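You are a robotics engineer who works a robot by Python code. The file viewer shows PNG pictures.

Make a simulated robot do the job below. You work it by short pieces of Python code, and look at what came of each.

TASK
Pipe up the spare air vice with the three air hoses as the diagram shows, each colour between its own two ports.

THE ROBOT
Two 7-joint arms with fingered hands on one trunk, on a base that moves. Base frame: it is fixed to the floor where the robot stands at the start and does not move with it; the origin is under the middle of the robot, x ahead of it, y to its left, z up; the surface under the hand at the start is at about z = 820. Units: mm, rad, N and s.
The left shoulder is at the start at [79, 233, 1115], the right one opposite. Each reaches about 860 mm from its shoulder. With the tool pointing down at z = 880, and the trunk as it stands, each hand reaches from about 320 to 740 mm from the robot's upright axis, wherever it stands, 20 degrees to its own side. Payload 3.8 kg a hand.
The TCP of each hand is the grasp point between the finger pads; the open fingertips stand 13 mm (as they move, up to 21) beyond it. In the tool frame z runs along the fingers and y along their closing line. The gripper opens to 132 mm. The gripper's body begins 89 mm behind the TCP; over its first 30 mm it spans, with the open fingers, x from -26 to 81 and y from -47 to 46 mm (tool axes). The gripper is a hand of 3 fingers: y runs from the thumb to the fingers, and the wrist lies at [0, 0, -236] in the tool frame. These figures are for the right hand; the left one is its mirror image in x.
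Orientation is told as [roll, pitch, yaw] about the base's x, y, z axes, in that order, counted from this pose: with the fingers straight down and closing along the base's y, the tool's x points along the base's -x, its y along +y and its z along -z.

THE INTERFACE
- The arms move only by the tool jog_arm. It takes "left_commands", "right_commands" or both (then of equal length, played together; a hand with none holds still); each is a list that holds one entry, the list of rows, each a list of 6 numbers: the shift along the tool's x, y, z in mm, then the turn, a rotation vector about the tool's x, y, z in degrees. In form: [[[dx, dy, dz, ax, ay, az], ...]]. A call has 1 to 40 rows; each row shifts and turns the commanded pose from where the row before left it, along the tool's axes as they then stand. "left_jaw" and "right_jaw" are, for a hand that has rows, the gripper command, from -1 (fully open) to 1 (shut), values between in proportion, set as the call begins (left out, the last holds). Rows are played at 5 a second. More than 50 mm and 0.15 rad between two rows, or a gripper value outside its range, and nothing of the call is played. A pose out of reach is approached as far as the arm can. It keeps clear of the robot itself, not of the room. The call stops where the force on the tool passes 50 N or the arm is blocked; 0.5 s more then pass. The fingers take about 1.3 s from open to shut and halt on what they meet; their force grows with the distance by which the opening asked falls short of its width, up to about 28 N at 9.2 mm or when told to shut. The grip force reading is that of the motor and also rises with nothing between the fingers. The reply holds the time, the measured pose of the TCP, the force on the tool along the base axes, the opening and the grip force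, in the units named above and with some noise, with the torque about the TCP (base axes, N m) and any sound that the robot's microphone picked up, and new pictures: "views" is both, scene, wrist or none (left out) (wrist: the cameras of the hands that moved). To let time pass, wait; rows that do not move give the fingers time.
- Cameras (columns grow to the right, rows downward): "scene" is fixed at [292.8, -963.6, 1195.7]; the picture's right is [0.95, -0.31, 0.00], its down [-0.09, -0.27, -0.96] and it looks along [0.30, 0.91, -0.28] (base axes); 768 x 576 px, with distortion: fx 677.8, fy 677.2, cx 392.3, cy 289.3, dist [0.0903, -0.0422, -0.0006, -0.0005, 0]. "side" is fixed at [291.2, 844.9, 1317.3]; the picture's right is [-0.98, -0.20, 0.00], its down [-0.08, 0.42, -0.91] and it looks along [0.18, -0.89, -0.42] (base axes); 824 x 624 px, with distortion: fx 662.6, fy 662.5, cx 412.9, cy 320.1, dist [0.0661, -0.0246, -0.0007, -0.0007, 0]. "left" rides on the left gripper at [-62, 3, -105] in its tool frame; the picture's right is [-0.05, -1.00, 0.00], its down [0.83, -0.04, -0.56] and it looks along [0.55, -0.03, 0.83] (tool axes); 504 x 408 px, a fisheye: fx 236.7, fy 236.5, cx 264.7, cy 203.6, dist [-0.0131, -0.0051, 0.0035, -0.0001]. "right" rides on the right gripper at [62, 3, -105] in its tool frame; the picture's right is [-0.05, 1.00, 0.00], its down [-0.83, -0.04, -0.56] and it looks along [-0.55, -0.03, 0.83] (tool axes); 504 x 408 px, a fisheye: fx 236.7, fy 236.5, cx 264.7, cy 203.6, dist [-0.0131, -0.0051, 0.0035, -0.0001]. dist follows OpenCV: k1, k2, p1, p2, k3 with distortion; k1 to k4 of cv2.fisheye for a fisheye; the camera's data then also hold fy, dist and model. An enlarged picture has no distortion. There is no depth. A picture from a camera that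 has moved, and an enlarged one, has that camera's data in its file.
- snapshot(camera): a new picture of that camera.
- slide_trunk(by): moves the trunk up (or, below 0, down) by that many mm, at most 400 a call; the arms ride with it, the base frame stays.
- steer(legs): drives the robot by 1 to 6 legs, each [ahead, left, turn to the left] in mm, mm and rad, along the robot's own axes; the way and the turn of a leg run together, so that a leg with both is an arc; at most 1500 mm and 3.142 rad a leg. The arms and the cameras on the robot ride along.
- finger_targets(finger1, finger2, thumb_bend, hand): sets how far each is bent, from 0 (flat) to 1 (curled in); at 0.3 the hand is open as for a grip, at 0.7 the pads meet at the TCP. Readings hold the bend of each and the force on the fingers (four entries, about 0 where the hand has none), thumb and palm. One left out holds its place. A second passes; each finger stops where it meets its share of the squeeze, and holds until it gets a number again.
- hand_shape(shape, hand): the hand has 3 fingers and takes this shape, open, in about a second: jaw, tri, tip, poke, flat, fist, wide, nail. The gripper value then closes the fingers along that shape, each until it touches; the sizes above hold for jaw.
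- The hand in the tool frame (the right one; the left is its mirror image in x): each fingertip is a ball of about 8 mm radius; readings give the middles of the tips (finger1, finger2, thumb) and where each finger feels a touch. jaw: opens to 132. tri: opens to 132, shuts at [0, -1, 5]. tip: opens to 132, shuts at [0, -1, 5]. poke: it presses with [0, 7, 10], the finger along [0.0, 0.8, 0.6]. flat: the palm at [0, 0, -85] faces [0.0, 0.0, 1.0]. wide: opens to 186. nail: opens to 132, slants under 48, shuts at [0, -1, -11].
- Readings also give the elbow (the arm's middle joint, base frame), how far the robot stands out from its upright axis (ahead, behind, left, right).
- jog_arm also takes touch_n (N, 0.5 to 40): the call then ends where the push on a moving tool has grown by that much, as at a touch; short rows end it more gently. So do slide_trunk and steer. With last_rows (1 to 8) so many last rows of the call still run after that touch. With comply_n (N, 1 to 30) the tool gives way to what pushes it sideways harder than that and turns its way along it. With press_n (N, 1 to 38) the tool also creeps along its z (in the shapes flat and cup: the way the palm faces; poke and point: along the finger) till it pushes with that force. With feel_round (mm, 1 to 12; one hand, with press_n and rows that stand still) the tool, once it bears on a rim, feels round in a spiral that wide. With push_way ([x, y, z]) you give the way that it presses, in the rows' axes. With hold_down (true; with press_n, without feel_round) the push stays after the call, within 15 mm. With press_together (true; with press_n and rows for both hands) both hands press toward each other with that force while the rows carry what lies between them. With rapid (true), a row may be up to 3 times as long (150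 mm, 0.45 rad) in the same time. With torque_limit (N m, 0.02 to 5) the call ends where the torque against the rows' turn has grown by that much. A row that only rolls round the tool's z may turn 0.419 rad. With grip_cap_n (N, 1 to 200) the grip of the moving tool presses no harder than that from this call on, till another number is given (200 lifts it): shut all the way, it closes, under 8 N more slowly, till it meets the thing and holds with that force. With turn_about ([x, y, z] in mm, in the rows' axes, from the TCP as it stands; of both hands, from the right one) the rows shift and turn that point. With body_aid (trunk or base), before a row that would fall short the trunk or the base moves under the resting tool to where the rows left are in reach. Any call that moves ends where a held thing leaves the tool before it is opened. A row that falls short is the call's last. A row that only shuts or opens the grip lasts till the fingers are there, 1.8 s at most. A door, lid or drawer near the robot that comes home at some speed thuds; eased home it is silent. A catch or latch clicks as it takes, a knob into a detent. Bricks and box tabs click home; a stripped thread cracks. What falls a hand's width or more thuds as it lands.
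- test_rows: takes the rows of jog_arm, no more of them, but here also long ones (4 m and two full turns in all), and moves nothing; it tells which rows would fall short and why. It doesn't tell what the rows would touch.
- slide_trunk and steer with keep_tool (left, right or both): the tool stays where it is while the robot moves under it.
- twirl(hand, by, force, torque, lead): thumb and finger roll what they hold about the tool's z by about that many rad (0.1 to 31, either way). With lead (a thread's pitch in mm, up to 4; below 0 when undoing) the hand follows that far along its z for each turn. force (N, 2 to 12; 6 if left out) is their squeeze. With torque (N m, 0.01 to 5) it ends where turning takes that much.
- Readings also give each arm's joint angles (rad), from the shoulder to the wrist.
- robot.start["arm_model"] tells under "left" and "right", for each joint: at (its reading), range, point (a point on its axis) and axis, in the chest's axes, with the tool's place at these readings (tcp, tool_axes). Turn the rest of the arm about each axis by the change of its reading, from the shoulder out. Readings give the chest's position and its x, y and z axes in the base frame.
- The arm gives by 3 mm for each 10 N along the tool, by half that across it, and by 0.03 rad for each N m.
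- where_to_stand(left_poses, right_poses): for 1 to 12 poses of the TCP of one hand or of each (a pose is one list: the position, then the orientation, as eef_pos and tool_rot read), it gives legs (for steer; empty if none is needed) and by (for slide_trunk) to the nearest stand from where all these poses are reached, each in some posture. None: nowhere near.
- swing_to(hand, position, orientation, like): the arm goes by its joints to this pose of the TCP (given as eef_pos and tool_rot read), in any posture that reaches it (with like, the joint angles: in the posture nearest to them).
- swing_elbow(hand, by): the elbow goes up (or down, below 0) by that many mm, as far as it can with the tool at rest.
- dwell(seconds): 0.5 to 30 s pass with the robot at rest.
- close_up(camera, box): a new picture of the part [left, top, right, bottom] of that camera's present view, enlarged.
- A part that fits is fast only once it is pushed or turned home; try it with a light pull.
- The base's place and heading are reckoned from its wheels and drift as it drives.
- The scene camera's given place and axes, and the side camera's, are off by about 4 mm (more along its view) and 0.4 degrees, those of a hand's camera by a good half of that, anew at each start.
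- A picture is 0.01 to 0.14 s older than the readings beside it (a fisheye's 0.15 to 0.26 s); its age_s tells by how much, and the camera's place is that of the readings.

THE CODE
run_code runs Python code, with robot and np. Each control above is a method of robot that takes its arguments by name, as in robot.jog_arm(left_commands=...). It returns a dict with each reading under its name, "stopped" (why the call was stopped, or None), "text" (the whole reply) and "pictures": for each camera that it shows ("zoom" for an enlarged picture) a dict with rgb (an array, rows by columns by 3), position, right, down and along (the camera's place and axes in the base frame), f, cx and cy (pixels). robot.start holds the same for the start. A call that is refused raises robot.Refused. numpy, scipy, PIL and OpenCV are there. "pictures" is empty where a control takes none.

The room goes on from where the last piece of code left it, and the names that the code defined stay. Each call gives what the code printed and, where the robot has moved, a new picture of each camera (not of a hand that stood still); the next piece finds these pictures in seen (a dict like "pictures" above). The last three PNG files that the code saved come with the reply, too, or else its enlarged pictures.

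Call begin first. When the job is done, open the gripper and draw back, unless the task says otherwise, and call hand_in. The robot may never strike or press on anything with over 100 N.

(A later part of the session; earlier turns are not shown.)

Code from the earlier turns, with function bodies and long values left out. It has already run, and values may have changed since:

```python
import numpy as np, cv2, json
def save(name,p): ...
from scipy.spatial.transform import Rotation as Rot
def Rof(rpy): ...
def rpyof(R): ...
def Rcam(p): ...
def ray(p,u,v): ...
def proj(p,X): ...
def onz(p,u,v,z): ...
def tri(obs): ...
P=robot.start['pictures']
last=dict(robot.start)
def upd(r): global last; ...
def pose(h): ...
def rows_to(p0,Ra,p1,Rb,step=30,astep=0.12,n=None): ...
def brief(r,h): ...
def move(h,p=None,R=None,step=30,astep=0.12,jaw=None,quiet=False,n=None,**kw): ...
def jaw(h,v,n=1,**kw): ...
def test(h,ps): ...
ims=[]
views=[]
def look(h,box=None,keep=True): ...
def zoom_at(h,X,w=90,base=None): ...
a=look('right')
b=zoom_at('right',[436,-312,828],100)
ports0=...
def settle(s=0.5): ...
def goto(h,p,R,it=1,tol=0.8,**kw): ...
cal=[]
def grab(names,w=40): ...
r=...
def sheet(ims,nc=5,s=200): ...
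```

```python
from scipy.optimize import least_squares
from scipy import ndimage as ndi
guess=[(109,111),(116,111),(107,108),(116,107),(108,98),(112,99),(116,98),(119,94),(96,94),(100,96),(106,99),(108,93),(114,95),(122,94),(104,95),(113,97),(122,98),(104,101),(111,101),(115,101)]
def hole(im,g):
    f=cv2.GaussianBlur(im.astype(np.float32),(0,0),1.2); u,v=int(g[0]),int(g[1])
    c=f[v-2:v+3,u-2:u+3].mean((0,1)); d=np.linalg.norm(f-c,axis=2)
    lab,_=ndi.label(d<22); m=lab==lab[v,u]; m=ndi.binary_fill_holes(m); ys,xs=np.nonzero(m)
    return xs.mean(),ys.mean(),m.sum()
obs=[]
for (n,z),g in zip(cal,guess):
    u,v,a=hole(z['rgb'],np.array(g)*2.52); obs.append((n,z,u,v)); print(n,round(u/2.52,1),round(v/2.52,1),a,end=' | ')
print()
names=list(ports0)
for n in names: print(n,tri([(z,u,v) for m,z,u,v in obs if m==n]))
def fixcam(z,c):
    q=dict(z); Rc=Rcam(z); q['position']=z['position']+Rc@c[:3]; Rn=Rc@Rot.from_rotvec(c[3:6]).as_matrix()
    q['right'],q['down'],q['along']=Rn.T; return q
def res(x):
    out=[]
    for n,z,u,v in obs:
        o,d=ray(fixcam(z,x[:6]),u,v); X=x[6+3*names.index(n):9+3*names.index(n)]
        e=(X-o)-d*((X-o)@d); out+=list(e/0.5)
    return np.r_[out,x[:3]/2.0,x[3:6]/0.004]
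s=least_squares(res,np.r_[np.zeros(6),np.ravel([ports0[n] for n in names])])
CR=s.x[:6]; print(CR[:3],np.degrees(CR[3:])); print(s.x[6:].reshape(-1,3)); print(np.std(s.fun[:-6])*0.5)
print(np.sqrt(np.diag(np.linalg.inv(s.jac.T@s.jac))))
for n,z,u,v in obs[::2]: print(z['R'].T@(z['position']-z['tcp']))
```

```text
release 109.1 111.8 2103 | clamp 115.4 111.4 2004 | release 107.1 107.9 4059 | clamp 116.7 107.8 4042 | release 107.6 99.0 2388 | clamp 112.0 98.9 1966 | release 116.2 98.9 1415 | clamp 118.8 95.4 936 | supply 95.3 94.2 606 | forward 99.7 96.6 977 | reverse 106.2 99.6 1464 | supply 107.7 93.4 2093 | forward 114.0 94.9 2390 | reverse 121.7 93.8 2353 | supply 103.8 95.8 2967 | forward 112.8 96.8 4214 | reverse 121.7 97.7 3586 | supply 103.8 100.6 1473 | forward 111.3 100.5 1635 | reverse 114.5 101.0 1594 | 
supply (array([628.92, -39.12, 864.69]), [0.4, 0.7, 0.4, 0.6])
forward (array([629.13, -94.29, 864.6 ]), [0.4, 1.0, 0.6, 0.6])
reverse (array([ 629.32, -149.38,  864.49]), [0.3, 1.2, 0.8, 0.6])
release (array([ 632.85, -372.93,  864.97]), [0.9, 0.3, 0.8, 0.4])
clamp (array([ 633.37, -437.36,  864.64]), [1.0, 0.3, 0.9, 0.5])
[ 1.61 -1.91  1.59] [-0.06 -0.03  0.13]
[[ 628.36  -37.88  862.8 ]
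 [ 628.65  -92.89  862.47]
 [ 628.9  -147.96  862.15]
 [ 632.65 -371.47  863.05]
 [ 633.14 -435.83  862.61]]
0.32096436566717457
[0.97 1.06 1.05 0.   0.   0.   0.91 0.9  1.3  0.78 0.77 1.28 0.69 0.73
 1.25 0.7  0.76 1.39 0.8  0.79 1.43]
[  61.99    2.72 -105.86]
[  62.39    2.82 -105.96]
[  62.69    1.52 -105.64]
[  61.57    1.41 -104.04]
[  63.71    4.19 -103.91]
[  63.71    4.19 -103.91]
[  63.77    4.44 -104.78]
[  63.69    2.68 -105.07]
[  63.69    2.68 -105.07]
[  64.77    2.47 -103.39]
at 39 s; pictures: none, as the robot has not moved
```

```python
ports={n:s.x[6+3*i:9+3*i].copy() for i,n in enumerate(names)}
bb=fixcam(b,CR)
for nm,pts in dict(y1=[(209,146),(243.5,163),(342.5,225),(397,259)],y2=[(132,304),(163.5,321),(259,375),(310,403)]).items():
    X=[onz(bb,*q,828) for q in pts]; print(nm,np.array(X),[np.linalg.norm(X[i+1]-X[i]) for i in range(3)])
print('dia',np.linalg.norm(onz(bb,258,133,828)-onz(bb,228,192,828)),'pin',np.linalg.norm(onz(bb,372,226,828)-onz(bb,357,252,828)))
for i in range(4):
    z=look('right',keep=False); r=settle(); print(z['position'],r['right_eef_pos'],r['right_tool_rot'],z['along']*100)
goto('right',[470,-300,930],Rof([0,0,0.5]),it=0)
goto('right',[445,-320,900],Rof([0,0,1.05]),it=0,jaw=0.3)
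c1=zoom_at('right',[436,-312,828],170); save('a.png',c1)
```

```text
y1 [[ 406.67 -319.05  828.  ]
 [ 410.44 -311.78  828.  ]
 [ 424.43 -290.33  828.  ]
 [ 432.47 -277.95  828.  ]] [np.float64(8.192678114198106), np.float64(25.608026590231972), np.float64(14.763940311408158)]
y2 [[ 439.22 -340.65  828.  ]
 [ 443.56 -333.7   828.  ]
 [ 457.79 -311.87  828.  ]
 [ 465.52 -299.68  828.  ]] [np.float64(8.19913090959328), np.float64(26.056490786891295), np.float64(14.433635112437663)]
dia 13.718386051867675 pin 6.479640487651798
[ 494.2 -110.  1055.5] [559.6, -112.0, 952.4] [0.002, -0.006, 0.004] [ 55.85  -2.43 -82.91]
[ 494.3 -109.9 1055.4] [559.6, -112.0, 952.3] [0.002, -0.006, 0.004] [ 55.85  -2.43 -82.91]
[ 494.2 -109.9 1055.4] [559.6, -112.0, 952.3] [0.002, -0.006, 0.004] [ 55.84  -2.43 -82.92]
[ 494.3 -109.9 1055.4] [559.6, -112.0, 952.4] [0.002, -0.006, 0.004] [ 55.84  -2.44 -82.92]
right t 43.0 pos [469.5, -298.6, 928.5] rot [0.001, 0.004, 0.499] F [-0.3, 0.5, -0.7] open 131.8 gf 0.1 stop None
right t 45.1 pos [444.7, -320.6, 900.5] rot [0.001, -0.003, 1.045] F [0.5, -0.2, 0.5] open 44.3 gf 0.1 stop None
at 45 s; pictures: scene, right, side, a.png
```

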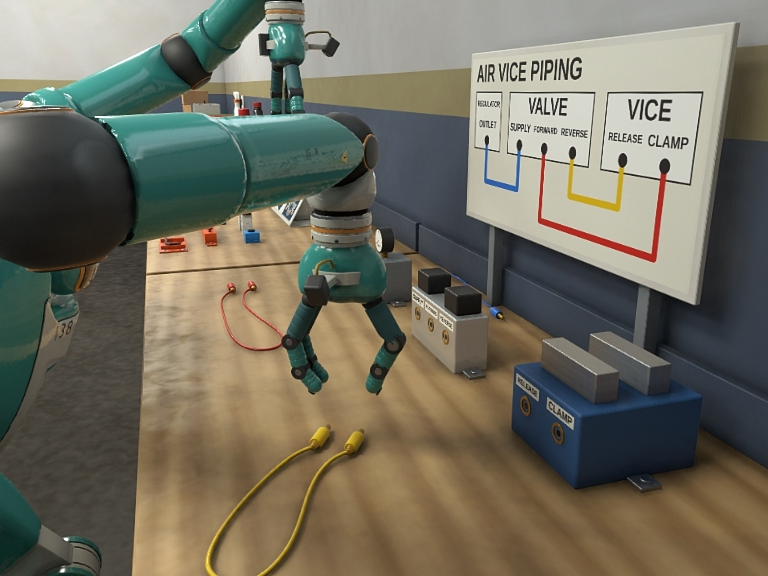

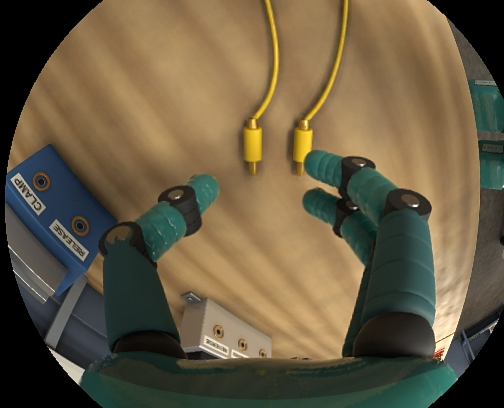

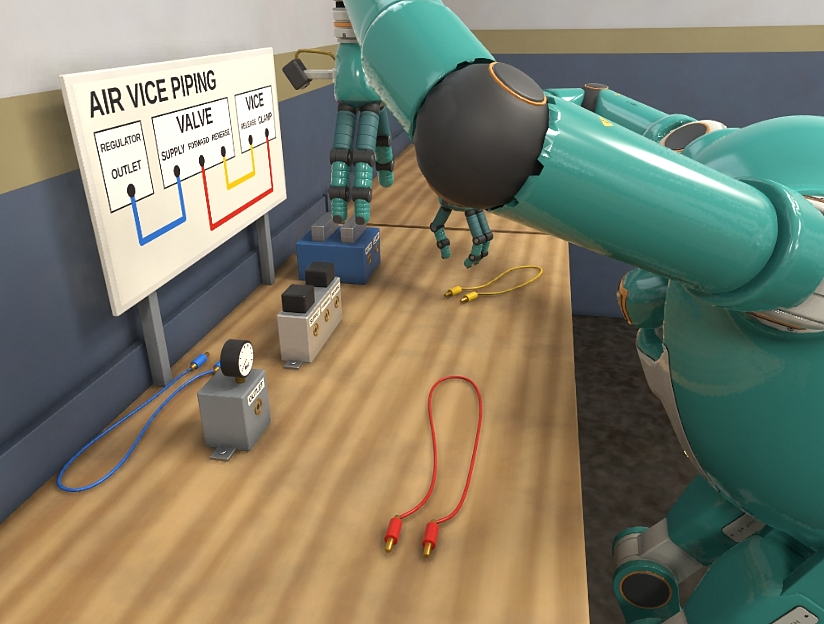

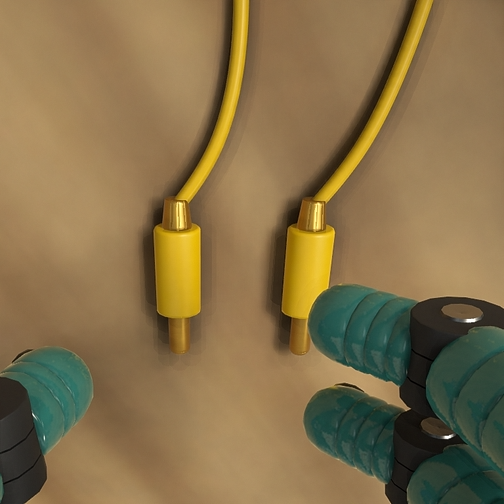

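```python
cc=fixcam(c1,CR)
print(tri([(bb,207.5,145),(cc,314.5,203)]),tri([(bb,131,303),(cc,176.5,203)]))
print(tri([(bb,396,258),(cc,299.5,348)]),tri([(bb,309,402),(cc,178.5,347)]))
# check: are eef readings as consistent as the camera's place?
z0=obs[0][1]
offs=np.array([z['R'].T@(z['position']-z['tcp']) for n,z in cal]); rots=Rot.from_matrix([z['R'].T@Rcam(z) for n,z in cal])
CAMOFF=offs.mean(0); CAMROT=rots.mean().as_matrix(); print(CAMOFF,offs.std(0),np.degrees((rots*rots.mean().inv()).as_rotvec()).std(0))
obs_b=obs; obs=[]
for n,z,u,v in obs_b:
    q=dict(z); q['position']=z['tcp']+z['R']@CAMOFF; q['right'],q['down'],q['along']=(z['R']@CAMROT).T; obs.append((n,q,u,v))
s2=least_squares(res,s.x); print(s2.x[:3],np.degrees(s2.x[3:6]),s2.x[6:].reshape(-1,3),np.std(s2.fun[:-6])*.5)
obs=obs_b
for nm,pts in dict(y1=[(314.5,203),(310,231),(305,312),(299.5,349)],y2=[(176.5,203),(177,231),(178.5,312),(178.5,348)]).items():
    X=[onz(cc,*q,827) for q in pts]; print(nm,np.array(X),[np.linalg.norm(X[i+1]-X[i]) for i in range(3)],np.arctan2(*(X[3]-X[0])[[1,0]]))
```

```text
(array([ 405.86, -319.84,  825.7 ]), [0.9, 0.9]) (array([ 439.26, -341.58,  824.31]), [0.6, 0.6])
(array([ 432.79, -277.79,  819.35]), [1.3, 1.3]) (array([ 468.07, -300.08,  816.69]), [1.1, 1.1])
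[  63.26    2.91 -104.72] [1.   1.03 0.89] [0.08 0.07 0.07]
[0.76 0.73 1.75] [ 0.43 -0.19 -0.03] [[ 631.64  -38.95  861.45]
 [ 631.67  -94.51  861.59]
 [ 631.66 -149.95  861.75]
 [ 633.5  -372.05  861.64]
 [ 633.66 -436.51  861.6 ]] 0.26890471890634104
y1 [[ 405.03 -320.55  827.  ]
 [ 409.81 -314.19  827.  ]
 [ 423.02 -292.4   827.  ]
 [ 430.69 -281.8   827.  ]] [np.float64(7.958699752542219), np.float64(25.48828576940366), np.float64(13.074784325705576)] 0.9859469089511474
y2 [[ 438.18 -342.2   827.  ]
 [ 442.59 -335.6   827.  ]
 [ 456.71 -314.42  827.  ]
 [ 463.93 -303.98  827.  ]] [np.float64(7.936873671886421), np.float64(25.459683750433502), np.float64(12.690884284202927)] 0.9778854994433144
at 45 s; pictures: none, as the robot has not moved
```

```python
CR2=s2.x[:6].copy()
def cam(z):
    q=dict(z); q['position']=z['tcp']+z['R']@CAMOFF; q['right'],q['down'],q['along']=(z['R']@CAMROT).T
    return fixcam(q,CR2)
ports={n:s2.x[6+3*i:9+3*i].copy() for i,n in enumerate(names)}
bb=cam(b);cc=cam(c1)
print(tri([(bb,207.5,145),(cc,314.5,203)]),tri([(bb,131,303),(cc,176.5,203)]))
print(tri([(bb,396,258),(cc,299.5,348)]),tri([(bb,309,402),(cc,178.5,347)]))
for nm,pts in dict(y2=[(176.5,203),(177,231),(178.5,312),(178.5,348)]).items():
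    X=[onz(cc,*q,827) for q in pts]; print(nm,np.array(X),[np.linalg.norm(X[i+1]-X[i]) for i in range(3)],np.arctan2(*(X[3]-X[0])[[1,0]]))
goto('right',[450,-324,858],Rof([0,0,0.98]),jaw=0.55)
c2=zoom_at('right',[450,-324,827],120); save('a.png',c2)
z=robot.close_up(camera='scene',box=[280,370,420,475]); save('b.png',z['pictures']['zoom'])
print(last['right_fingertips'])
```

```text
(array([ 407.63, -321.37,  825.56]), [0.2, 0.2]) (array([ 440.78, -343.14,  825.29]), [0.4, 0.4])
(array([ 434.67, -279.26,  818.49]), [0.3, 0.3]) (array([ 469.65, -301.81,  816.82]), [0.1, 0.1])
y2 [[ 440.86 -343.35  827.  ]
 [ 445.26 -336.78  827.  ]
 [ 459.35 -315.73  827.  ]
 [ 466.55 -305.37  827.  ]] [np.float64(7.906886223898629), np.float64(25.332610650443286), np.float64(12.610458820025817)] 0.9759353872186755
right t 47.4 pos [448.5, -324.3, 857.5] rot [-0.006, 0.007, 0.977] F [0.8, -0.1, -0.1] open 30.0 gf 0.0 stop None
[[11.8, 22.7, 5.1], [-12.4, 23.0, 5.2], [-0.9, -24.3, 3.8]]
at 47 s; pictures: scene, right, side, a.png, b.png
```

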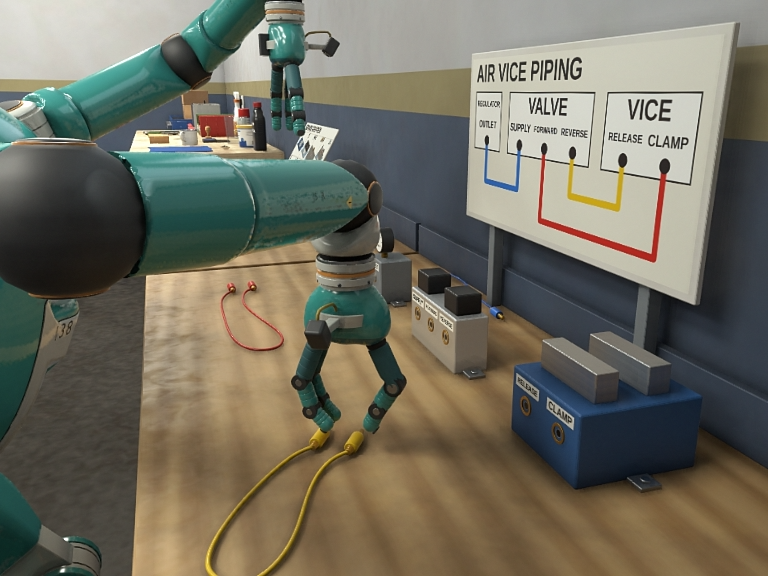

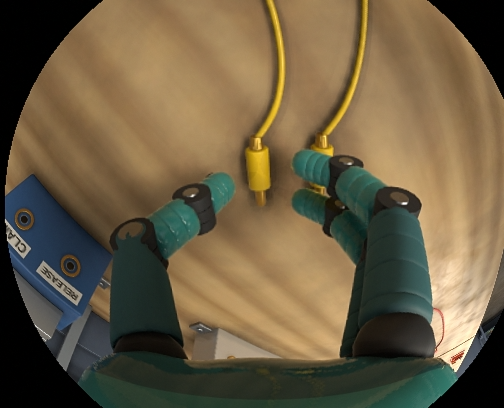

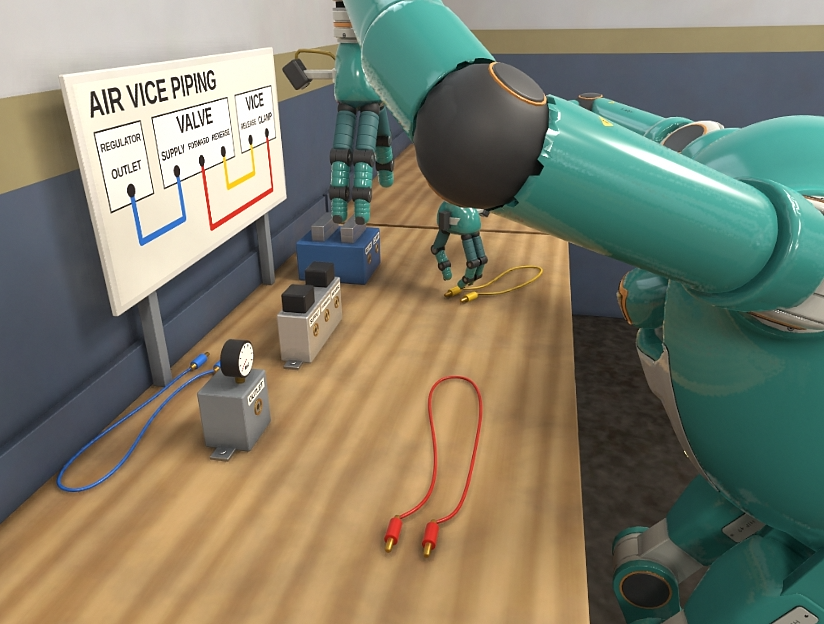

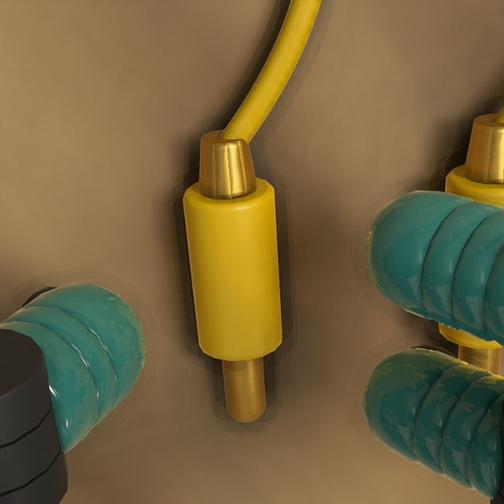

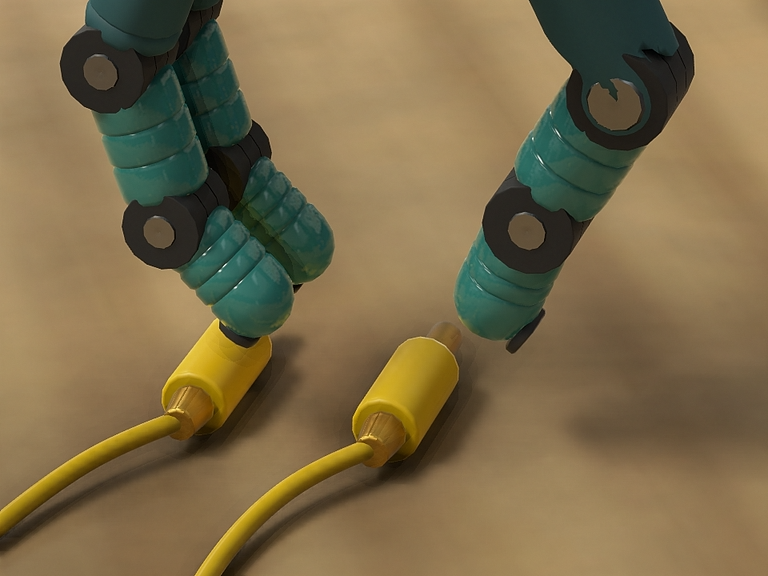

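```python
def projN(p,X):
    q=(np.asarray(X,float)-p['position'])@Rcam(p)
    return np.c_[p['cx']+p['f']*q[:,0]/q[:,2],p['cy']+p.get('fy',p['f'])*q[:,1]/q[:,2]]
def circ(c,a,r,n=48):
    a=a/np.linalg.norm(a); e=np.cross(a,[0,0,1.]); e/=np.linalg.norm(e); f=np.cross(a,e); t=np.linspace(0,2*np.pi,n,endpoint=False)
    return c+r*(np.outer(np.cos(t),e)+np.outer(np.sin(t),f))
def axis(yaw,pit): return np.array([np.cos(yaw)*np.cos(pit),np.sin(yaw)*np.cos(pit),np.sin(pit)])
def hull(p,c0,c1,r):
    a=c1-c0; return cv2.convexHull(projN(p,np.vstack([circ(c0,a,r),circ(c1,a,r)])).astype(np.float32))
def cmask(im,col):
    h=cv2.cvtColor(cv2.GaussianBlur(im,(0,0),0.8),cv2.COLOR_RGB2HSV).astype(int); H,Sa,V=h[...,0],h[...,1],h[...,2]
    if col=='y': return (H>=21)&(H<=34)&(Sa>170)&(V>70)
    if col=='r': return ((H<=6)|(H>=172))&(Sa>140)&(V>50)
    if col=='b': return (H>=100)&(H<=118)&(Sa>150)&(V>60)
def edgepts(p,col,F,a,Lb,rb,grow=3):
    m=cmask(p['rgb'],col); roi=np.zeros(m.shape,np.uint8)
    cv2.fillConvexPoly(roi,hull(p,F+a*grow,F-a*(Lb+grow),rb+grow).astype(np.int32),1)
    m=(m&(roi>0)).astype(np.uint8); m=cv2.morphologyEx(m,cv2.MORPH_OPEN,np.ones((5,5),np.uint8))
    cs,_=cv2.findContours(m,cv2.RETR_EXTERNAL,cv2.CHAIN_APPROX_NONE); c=max(cs,key=cv2.contourArea)[:,0].astype(float)
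    return c[::max(1,len(c)//120)]
def sd(hl,pts): return np.array([cv2.pointPolygonTest(hl,(float(u),float(v)),True) for u,v in pts])
def draw(p,F,a,Lb=26,rb=7,Lp=15,rp=3.25,pts=None):
    im=p['rgb'].copy()
    for c0,c1,r in [(F,F-a*Lb,rb),(F,F+a*Lp,rp)]:
        cv2.polylines(im,[(hull(p,c0,c1,r)*16).astype(np.int32)],True,(0,255,0),1,cv2.LINE_AA,4)
    if pts is not None:
        for u,v in pts: im[int(v),int(u)]=(255,0,255)
    return im
def numfit(f,x0,steps,**kw):
    x0=np.array(x0,float); steps=np.array(steps,float)
    def jac(x): return np.array([(f(x+np.eye(len(x))[i]*steps[i])-f(x-np.eye(len(x))[i]*steps[i]))/(2*steps[i]) for i in range(len(x))]).T
    return least_squares(f,x0,jac=jac,x_scale=steps,loss='cauchy',f_scale=1.5,**kw)
cams=[cam(b),cam(c1),cam(c2)]
F0=np.array([459.35,-315.73,827]); a0=axis(0.977,0)
E=[edgepts(p,'y',F0,a0,26,7) for p in cams]
def f(x):
    F=x[:3];a=axis(x[3],0); return np.concatenate([sd(hull(p,F,F-a*x[4],x[5]),e) for p,e in zip(cams,E)])
sf=numfit(f,[*F0,0.977,26,7],[.1,.1,.1,.005,.1,.1]); print(sf.x,np.median(abs(sf.fun)))
x=sf.x
save('a.png',np.hstack([draw(p,x[:3],axis(x[3],0),x[4],x[5],pts=e) for p,e in zip(cams,E)]))
```

```text
[ 460.21 -314.53  822.1     0.98   26.03    6.81] 0.6333845270567269
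at 47 s; pictures: a.png
```

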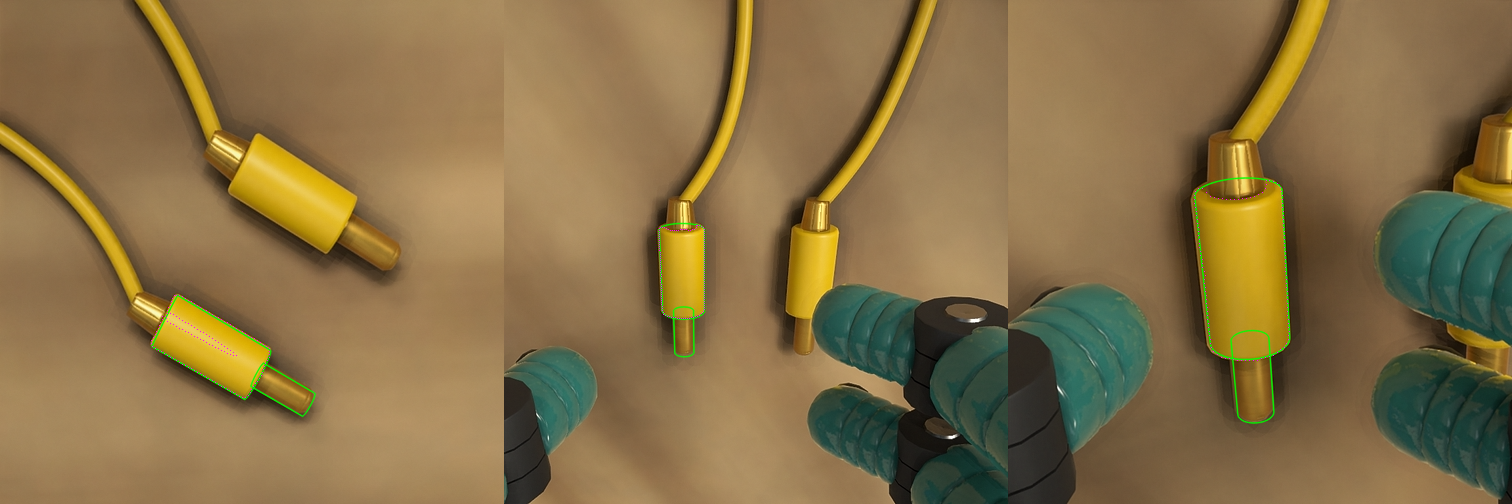

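```python
Fy2=x[:3].copy(); yaw=x[3]; a=axis(yaw,0); Rg=Rof([0,0,yaw])
T=Fy2-a*13.5
goto('right',[T[0],T[1],843],Rg,jaw=0.62,it=2,tol=0.6)
p0,_=pose('right')
r=move('right',p0+[0,0,-18],None,step=1.5,touch_n=2); print(r['text'])
c3=zoom_at('right',T,120); save('a.png',draw(cam(c3),Fy2,a))
z=robot.close_up(camera='scene',box=[300,400,400,475]); save('b.png',z['pictures']['zoom'])
```

```text
right t 51.1 pos [452.9, -325.5, 842.8] rot [0.001, -0.004, 0.979] F [0.4, 0.8, -0.2] open 24.6 gf 0.0 stop None
right t 53.0 pos [452.0, -325.6, 834.8] rot [0.001, -0.004, 0.979] F [-0.5, -0.3, 0.0] open 25.2 gf 0.0 stop stopped in row 7 (right hand): the force on the tool changed by as much as was asked; the commanded pose now lies on the row's line, as far along as the tool got
t: 53.0
left_eef_pos: [482.3, 157.8, 1136.9]
left_tool_rot: [0.001, -0.001, -0.002]
left_ft_force: [-0.6, 0.0, -0.9]
left_torque: [0.0, 0.01, 0.0]
left_opening: 131.8
left_grasp_force: 0.1
left_shape: jaw
left_bend: [0.3, 0.3, 0.3]
left_finger forces: [0.0, 0.1, 0.1, 0.1, 0.1, 0.0]
left_fingertips: [[-12.0, 74.3, 5.0], [12.9, 73.7, 4.9], [-0.5, -75.5, 4.2]]
left_joint angles: [2.227, 1.075, -1.073, 1.552, -1.192, 2.0, -0.466]
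left_elbow: [337.1, 382.5, 1238.8]
right_eef_pos: [452.0, -325.6, 834.8]
right_tool_rot: [0.001, -0.004, 0.979]
right_ft_force: [-0.5, -0.3, 0.0]
right_torque: [0.01, -0.01, 0.06]
right_opening: 25.2
right_grasp_force: 0.0
right_shape: jaw
right_bend: [0.62, 0.62, 0.62]
right_finger forces: [0.2, 0.0, 0.0, 0.1, 0.1, 0.0]
right_fingertips: [[11.9, 21.6, 5.6], [-11.7, 20.5, 4.5], [0.5, -22.5, 3.6]]
right_joint angles: [1.361, 1.513, -1.019, 1.99, 1.566, -1.424, -1.724]
right_elbow: [232.1, -522.6, 1114.1]
right joints allow a turn about the tool's z of: [4.712, -1.222]
trunk travel left (down, up): [-402.0, 80.0]
robot x, y, heading: [0.6, -1.5, -0.0]
stands out: [569.0, 280.0, 455.0, 593.0]
chest position: [32.1, -0.3, 1103.5]
chest axes: [[0.9163, 0.0, -0.4004], [0.0, 1.0, 0.0], [0.4004, 0.0, 0.9163]]
stopped in row 7 (right hand): the force on the tool changed by as much as was asked; the commanded pose now lies on the row's line, as far along as the tool got
at 53 s; pictures: scene, right, side, a.png, b.png
```

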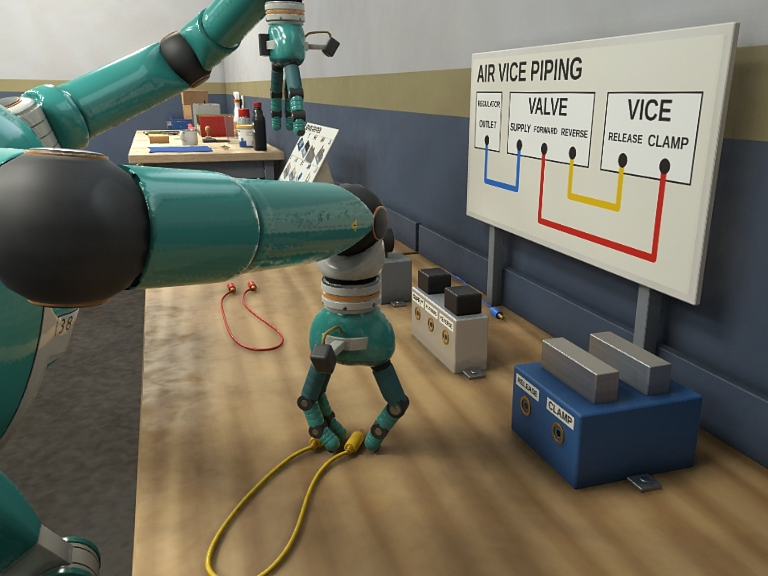

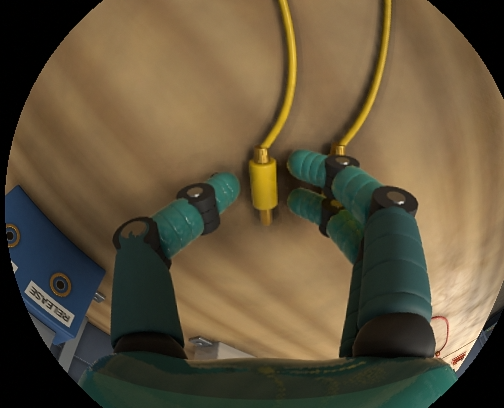

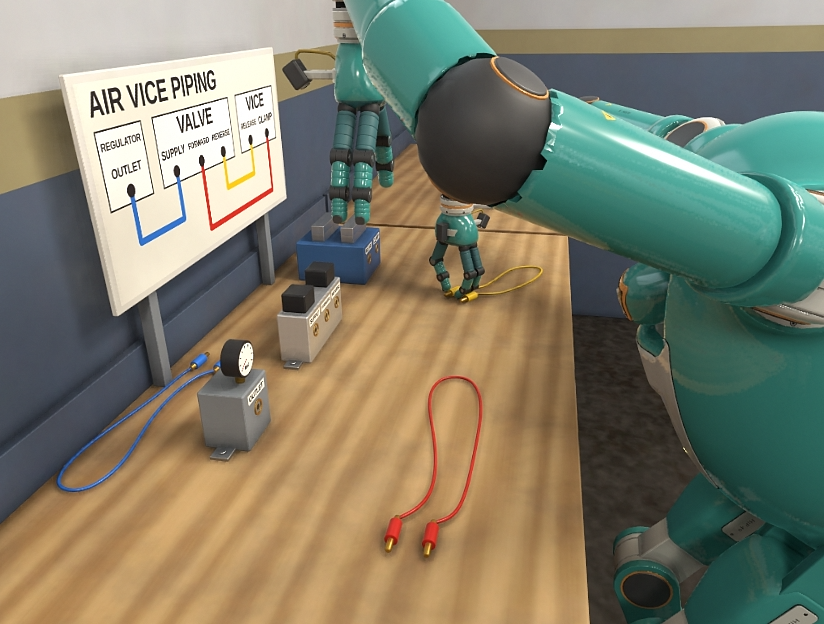

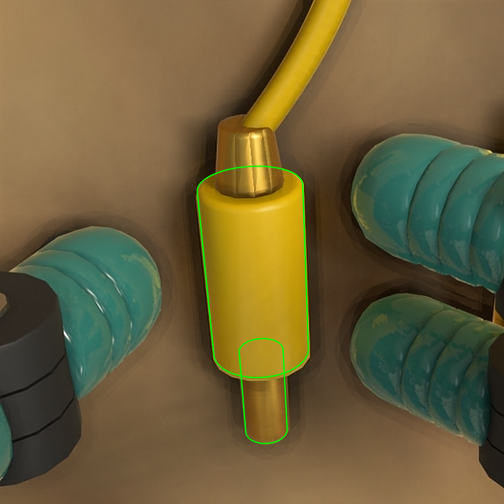

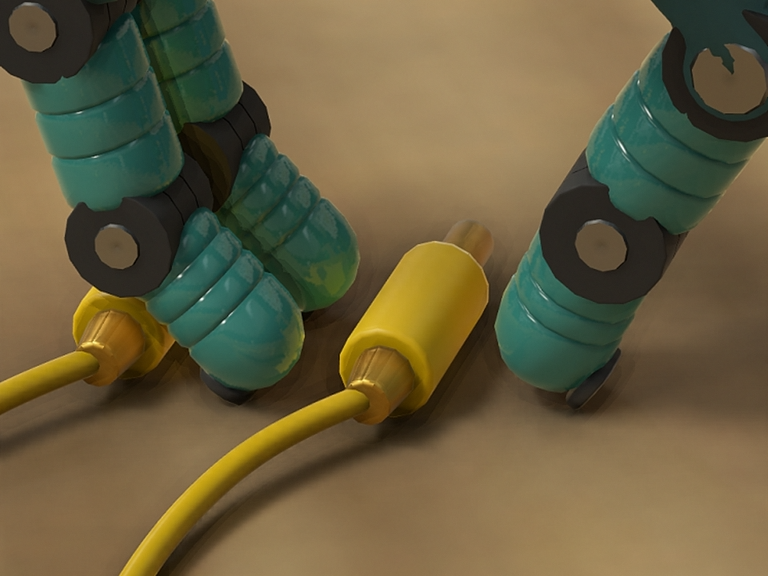

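```python
for i in range(5):
    r=upd(robot.jog_arm(right_commands=[[[0,0,1,0,0,0],[0]*6,[0]*6,[0]*6]]))
    print(r['right_eef_pos'],r.get('right_mean force'),r['right_finger forces'],r['right_fingertips'])
    if r['right_mean force'][2]>2: break
z=robot.close_up(camera='scene',box=[300,400,400,475]); save('b.png',z['pictures']['zoom'])
```

```text
[451.9, -325.6, 834.6] [-0.12, -0.4, 2.64] [1.2, 0.8, 0.0, 0.1, 0.5, 0.0] [[12.2, 20.4, 5.5], [-11.2, 19.4, 6.0], [0.5, -22.5, 3.6]]
at 54 s; pictures: scene, side, b.png
```

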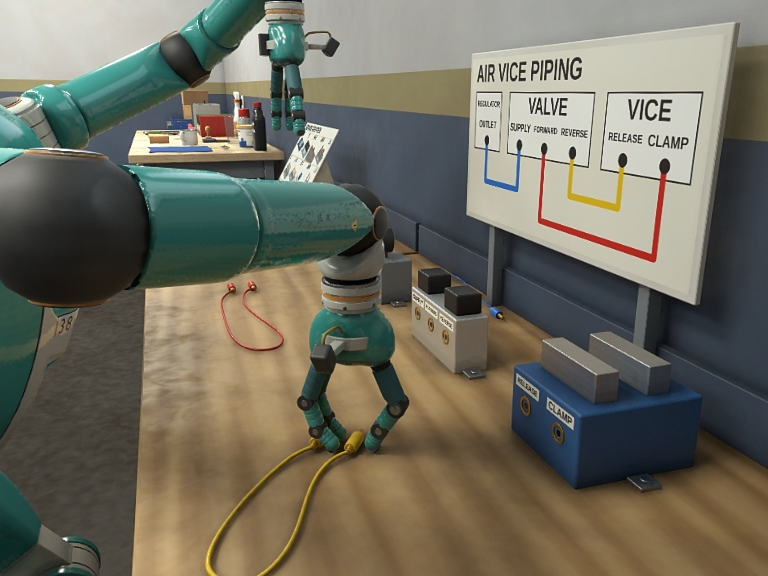

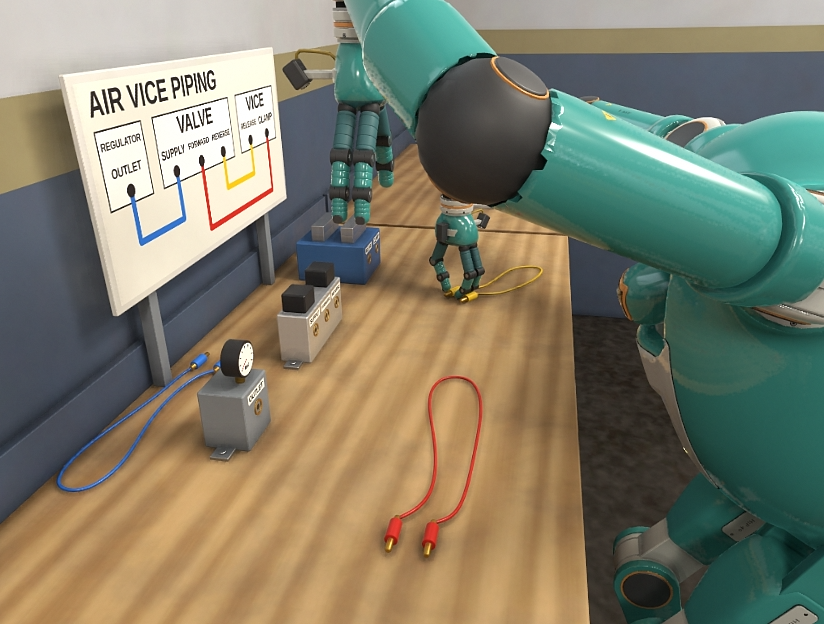

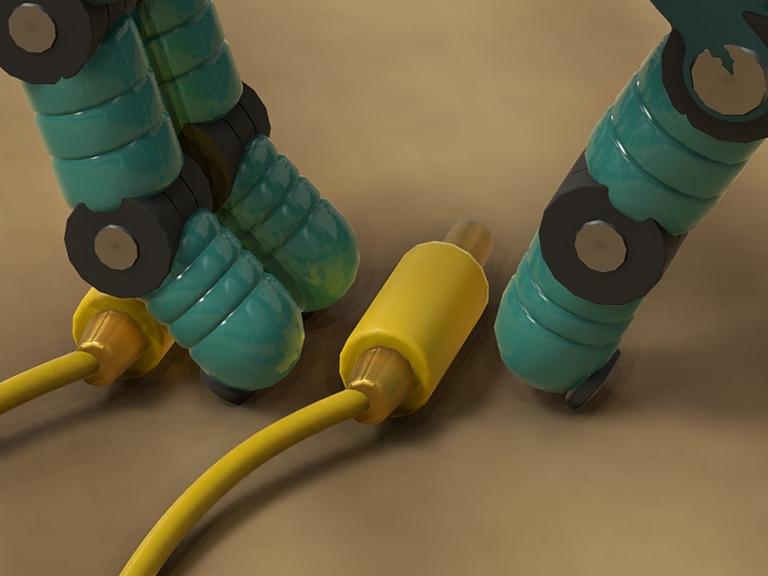

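```python
def fing(r,h='right'): print('  tips',r[h+'_fingertips'],'ff',r[h+'_finger forces'],'open',r[h+'_opening'],'gf',r[h+'_grasp_force'],'meanF',r.get(h+'_mean force'), 'sound:' ,[l for l in r['text'].split('\n') if 'sound' in l.lower() or 'heard' in l.lower() or 'click' in l.lower()])
def rel(h,rows,**kw): return upd(robot.jog_arm(**{h+'_commands':[[list(map(float,q))+[0]*(6-len(q)) for q in rows]]},**kw))
r=rel('right',[[0,0,-0.4]])
r=jaw('right',1,n=3,grip_cap_n=12); brief(r,'right'); fing(r)
r=rel('right',[[0,0,-5]]*5+[[0]*3]*2); brief(r,'right'); fing(r); print(r['text'][-600:])
c3=zoom_at('right',pose('right')[0]+[0,0,-8],120); save('a.png',c3)
def zfix(camn,X,w=100):
    p=P[camn]; u,v=proj(p,X); H,W=p['rgb'].shape[:2]; hh=w*H/W
    l=int(np.clip(u-w/2,0,W-w-1));t=int(np.clip(v-hh/2,0,H-hh-1))
    return robot.close_up(camera=camn,box=[l,t,l+w,int(t+hh)])['pictures']['zoom']
save('b.png',zfix('scene',pose('right')[0]))
```

```text
right t 55.9 pos [452.2, -326.6, 835.0] rot [0.0, -0.004, 0.979] F [0.1, 0.2, -0.9] open 9.8 gf 12.5 stop None
  tips [[12.3, 11.8, 4.8], [-12.0, 12.0, 5.6], [-0.2, -13.7, 3.9]] ff [4.6, 4.9, 0.0, 0.0, 9.6, 0.0] open 9.8 gf 12.5 meanF [-0.23, -0.16, 0.57] sound: []
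right t 57.4 pos [452.0, -324.2, 858.2] rot [0.0, -0.004, 0.979] F [0.2, -0.3, -0.3] open 9.8 gf 12.1 stop None
  tips [[12.3, 11.8, 4.8], [-12.0, 12.0, 5.6], [-0.2, -13.7, 3.9]] ff [4.7, 4.8, 0.0, 0.0, 9.8, 0.1] open 9.8 gf 12.1 meanF [0.23, 0.0, -0.75] sound: []
forces: [4.7, 4.8, 0.0, 0.0, 9.8, 0.1]
right_fingertips: [[12.3, 11.8, 4.8], [-12.0, 12.0, 5.6], [-0.2, -13.7, 3.9]]
right_touch: [[11.0, 7.4, 7.8], [-11.6, 5.8, 6.8], [-0.9, -7.1, 5.5]]
right_joint angles: [1.395, 1.531, -0.991, 1.998, 1.607, -1.471, -1.726]
right_elbow: [232.0, -523.2, 1125.5]
right joints allow a turn about the tool's z of: [4.712, -1.222]
trunk travel left (down, up): [-402.0, 80.0]
robot x, y, heading: [0.6, -1.5, -0.0]
stands out: [569.0, 280.0, 455.0, 593.0]
chest position: [32.2, -0.3, 1103.5]
chest axes: [[0.9163, 0.0, -0.4004], [0.0, 1.0, 0.0], [0.4004, 0.0, 0.9163]]
at 57 s; pictures: scene, right, side, a.png, b.png
```

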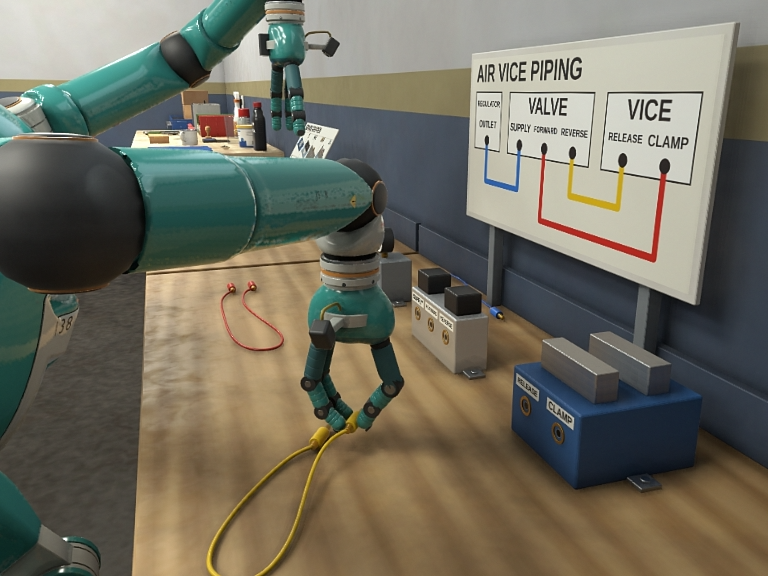

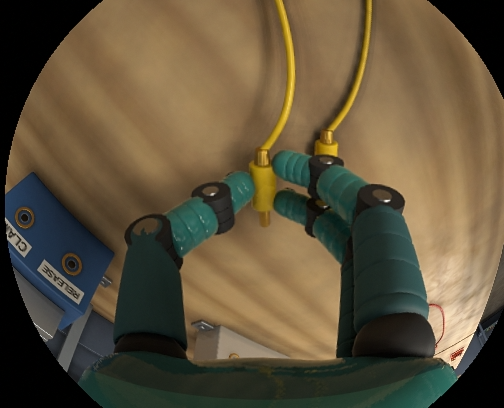

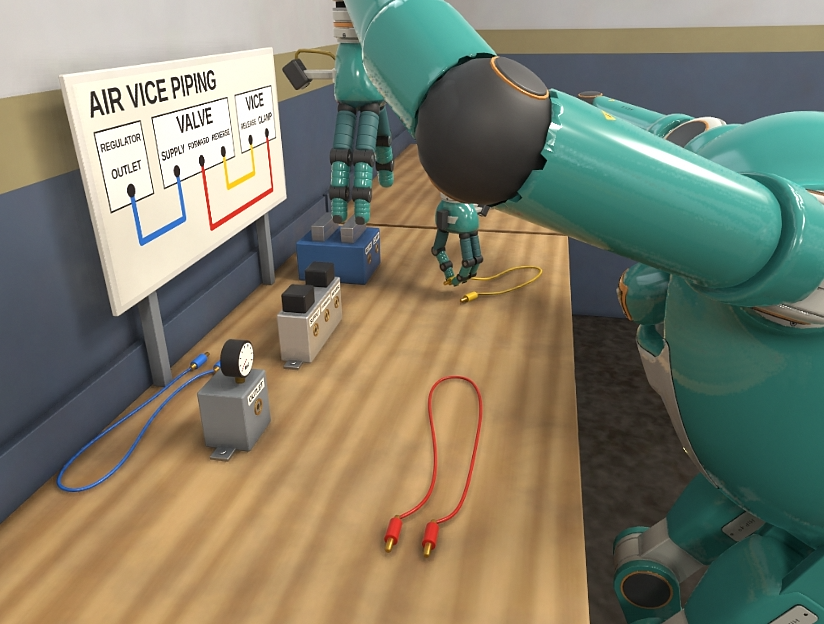

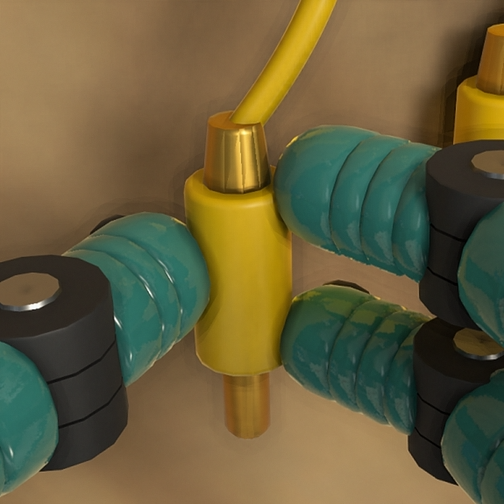

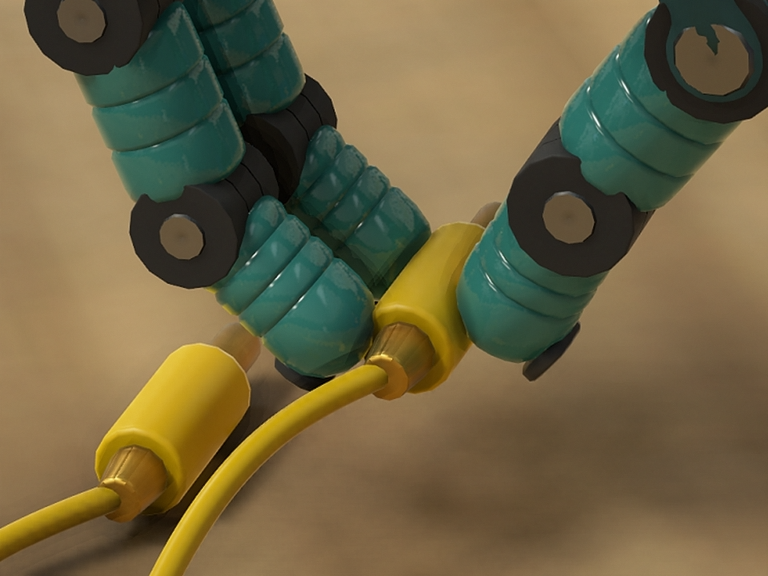

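```python
goto('right',[470,-335,885],Rof([0,0,0.7]),it=0,step=12,astep=0.08)
r=goto('right',[585,-372,870],Rof([0,0,0]),it=2,step=12,astep=0.08); fing(r)
h1=zoom_at('right',pose('right')[0]+[15,0,-8],130); save('a.png',h1)
s1=zfix('scene',pose('right')[0]+[20,0,-5],110); save('b.png',s1)
d1=zfix('side',pose('right')[0]+[20,0,-5],90); save('c.png',d1)
```

```text
right t 59.2 pos [472.0, -335.6, 885.4] rot [-0.002, 0.004, 0.7] F [0.0, 0.2, -0.2] open 9.8 gf 11.9 stop None
right t 64.2 pos [584.9, -372.4, 871.6] rot [0.005, 0.005, -0.007] F [0.9, 0.0, 0.0] open 9.7 gf 12.5 stop None
  tips [[12.3, 11.8, 4.8], [-12.0, 12.0, 5.6], [-0.2, -13.7, 3.9]] ff [4.7, 4.9, 0.0, 0.0, 9.8, 0.0] open 9.7 gf 12.5 meanF [-0.3, 0.31, -0.05] sound: []
at 64 s; pictures: scene, right, side, a.png, b.png, c.png
```

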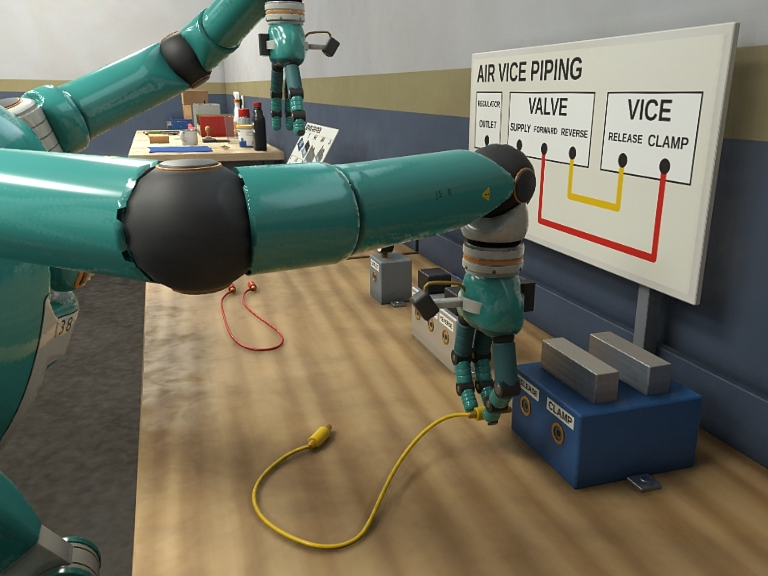

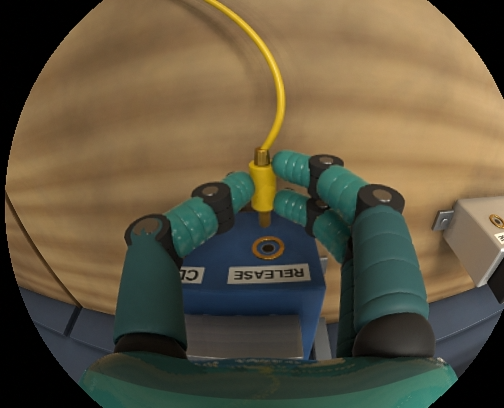

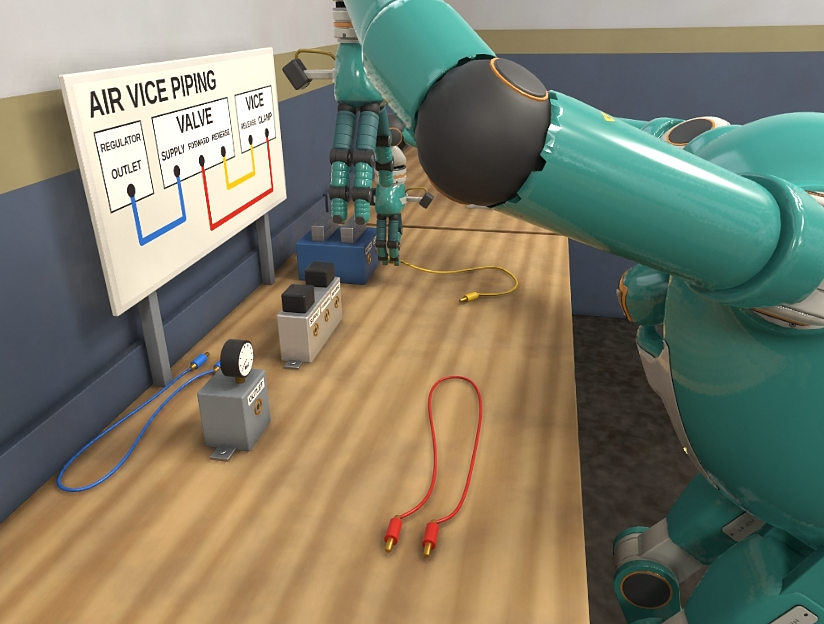

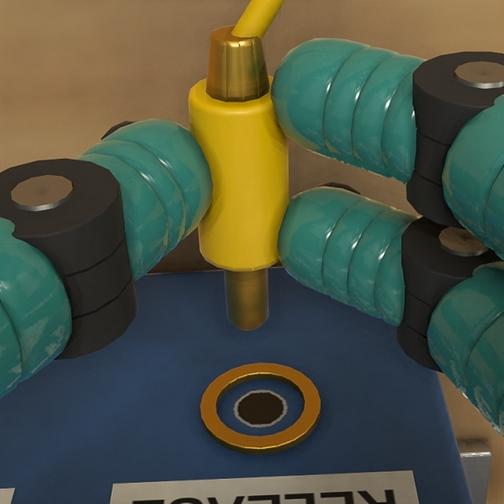

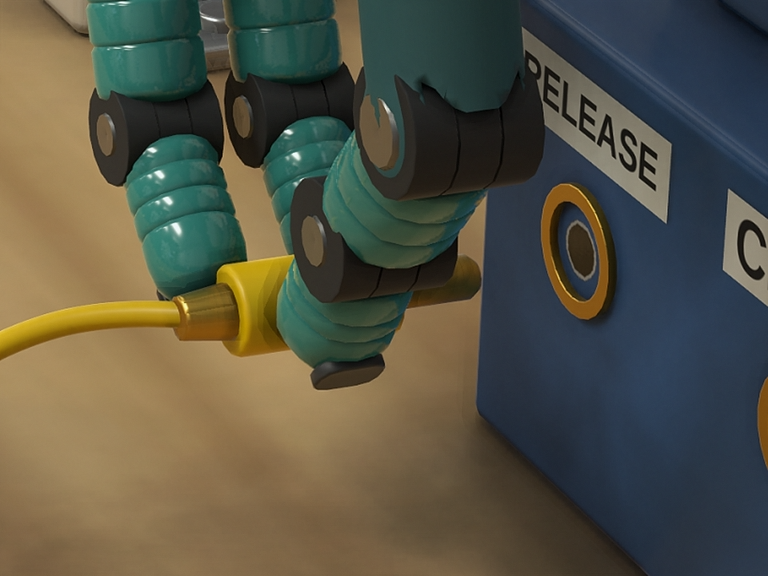

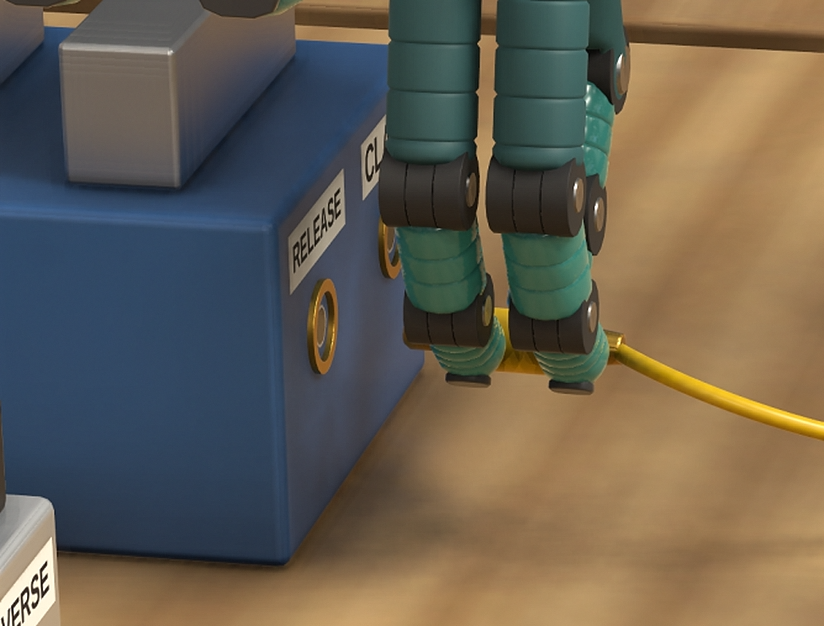

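```python
def anchor(p,uv,X):
    o,d=ray(p,*uv); e=(X-o)-d*((X-o)@d); q=dict(p); q['position']=p['position']+e; return q
def onx(p,u,v,x):
    o,d=ray(p,u,v); return o+d*(x-o[0])/d[0]
hc=cam(h1); u,v,_=hole(h1['rgb'],(260,408)); Hh=onx(hc,u,v,ports['release'][0]); print('hole now',Hh,ports['release'])
sc=anchor(s1,(580.5,249),Hh)
tip,e1=tri([(hc,247.5,319),(sc,473,277)]); back,e2=tri([(hc,235,38),(sc,181,319)])
print(tip,e1,back,e2,np.linalg.norm(tip-back)); a=(tip-back)/np.linalg.norm(tip-back); print('axis',a*100)
p0,Ra=pose('right'); print('in tool',Ra.T@(tip-p0),Ra.T@(back-p0))
save('a.png',draw(hc,tip-a*15,a)); save('b.png',draw(sc,tip-a*15,a))
```

```text
hole now [ 633.5  -373.04  861.2 ] [ 633.5  -372.05  861.64]
[ 614.49 -374.13  859.85] [0.1, 0.1] [ 566.02 -372.96  859.75] [0.3, 0.3] 48.48587780102537
axis [99.97 -2.41  0.21]
in tool [-29.66  -1.58  11.6 ] [18.82 -0.75 11.94]
at 64 s; pictures: a.png, b.png
```

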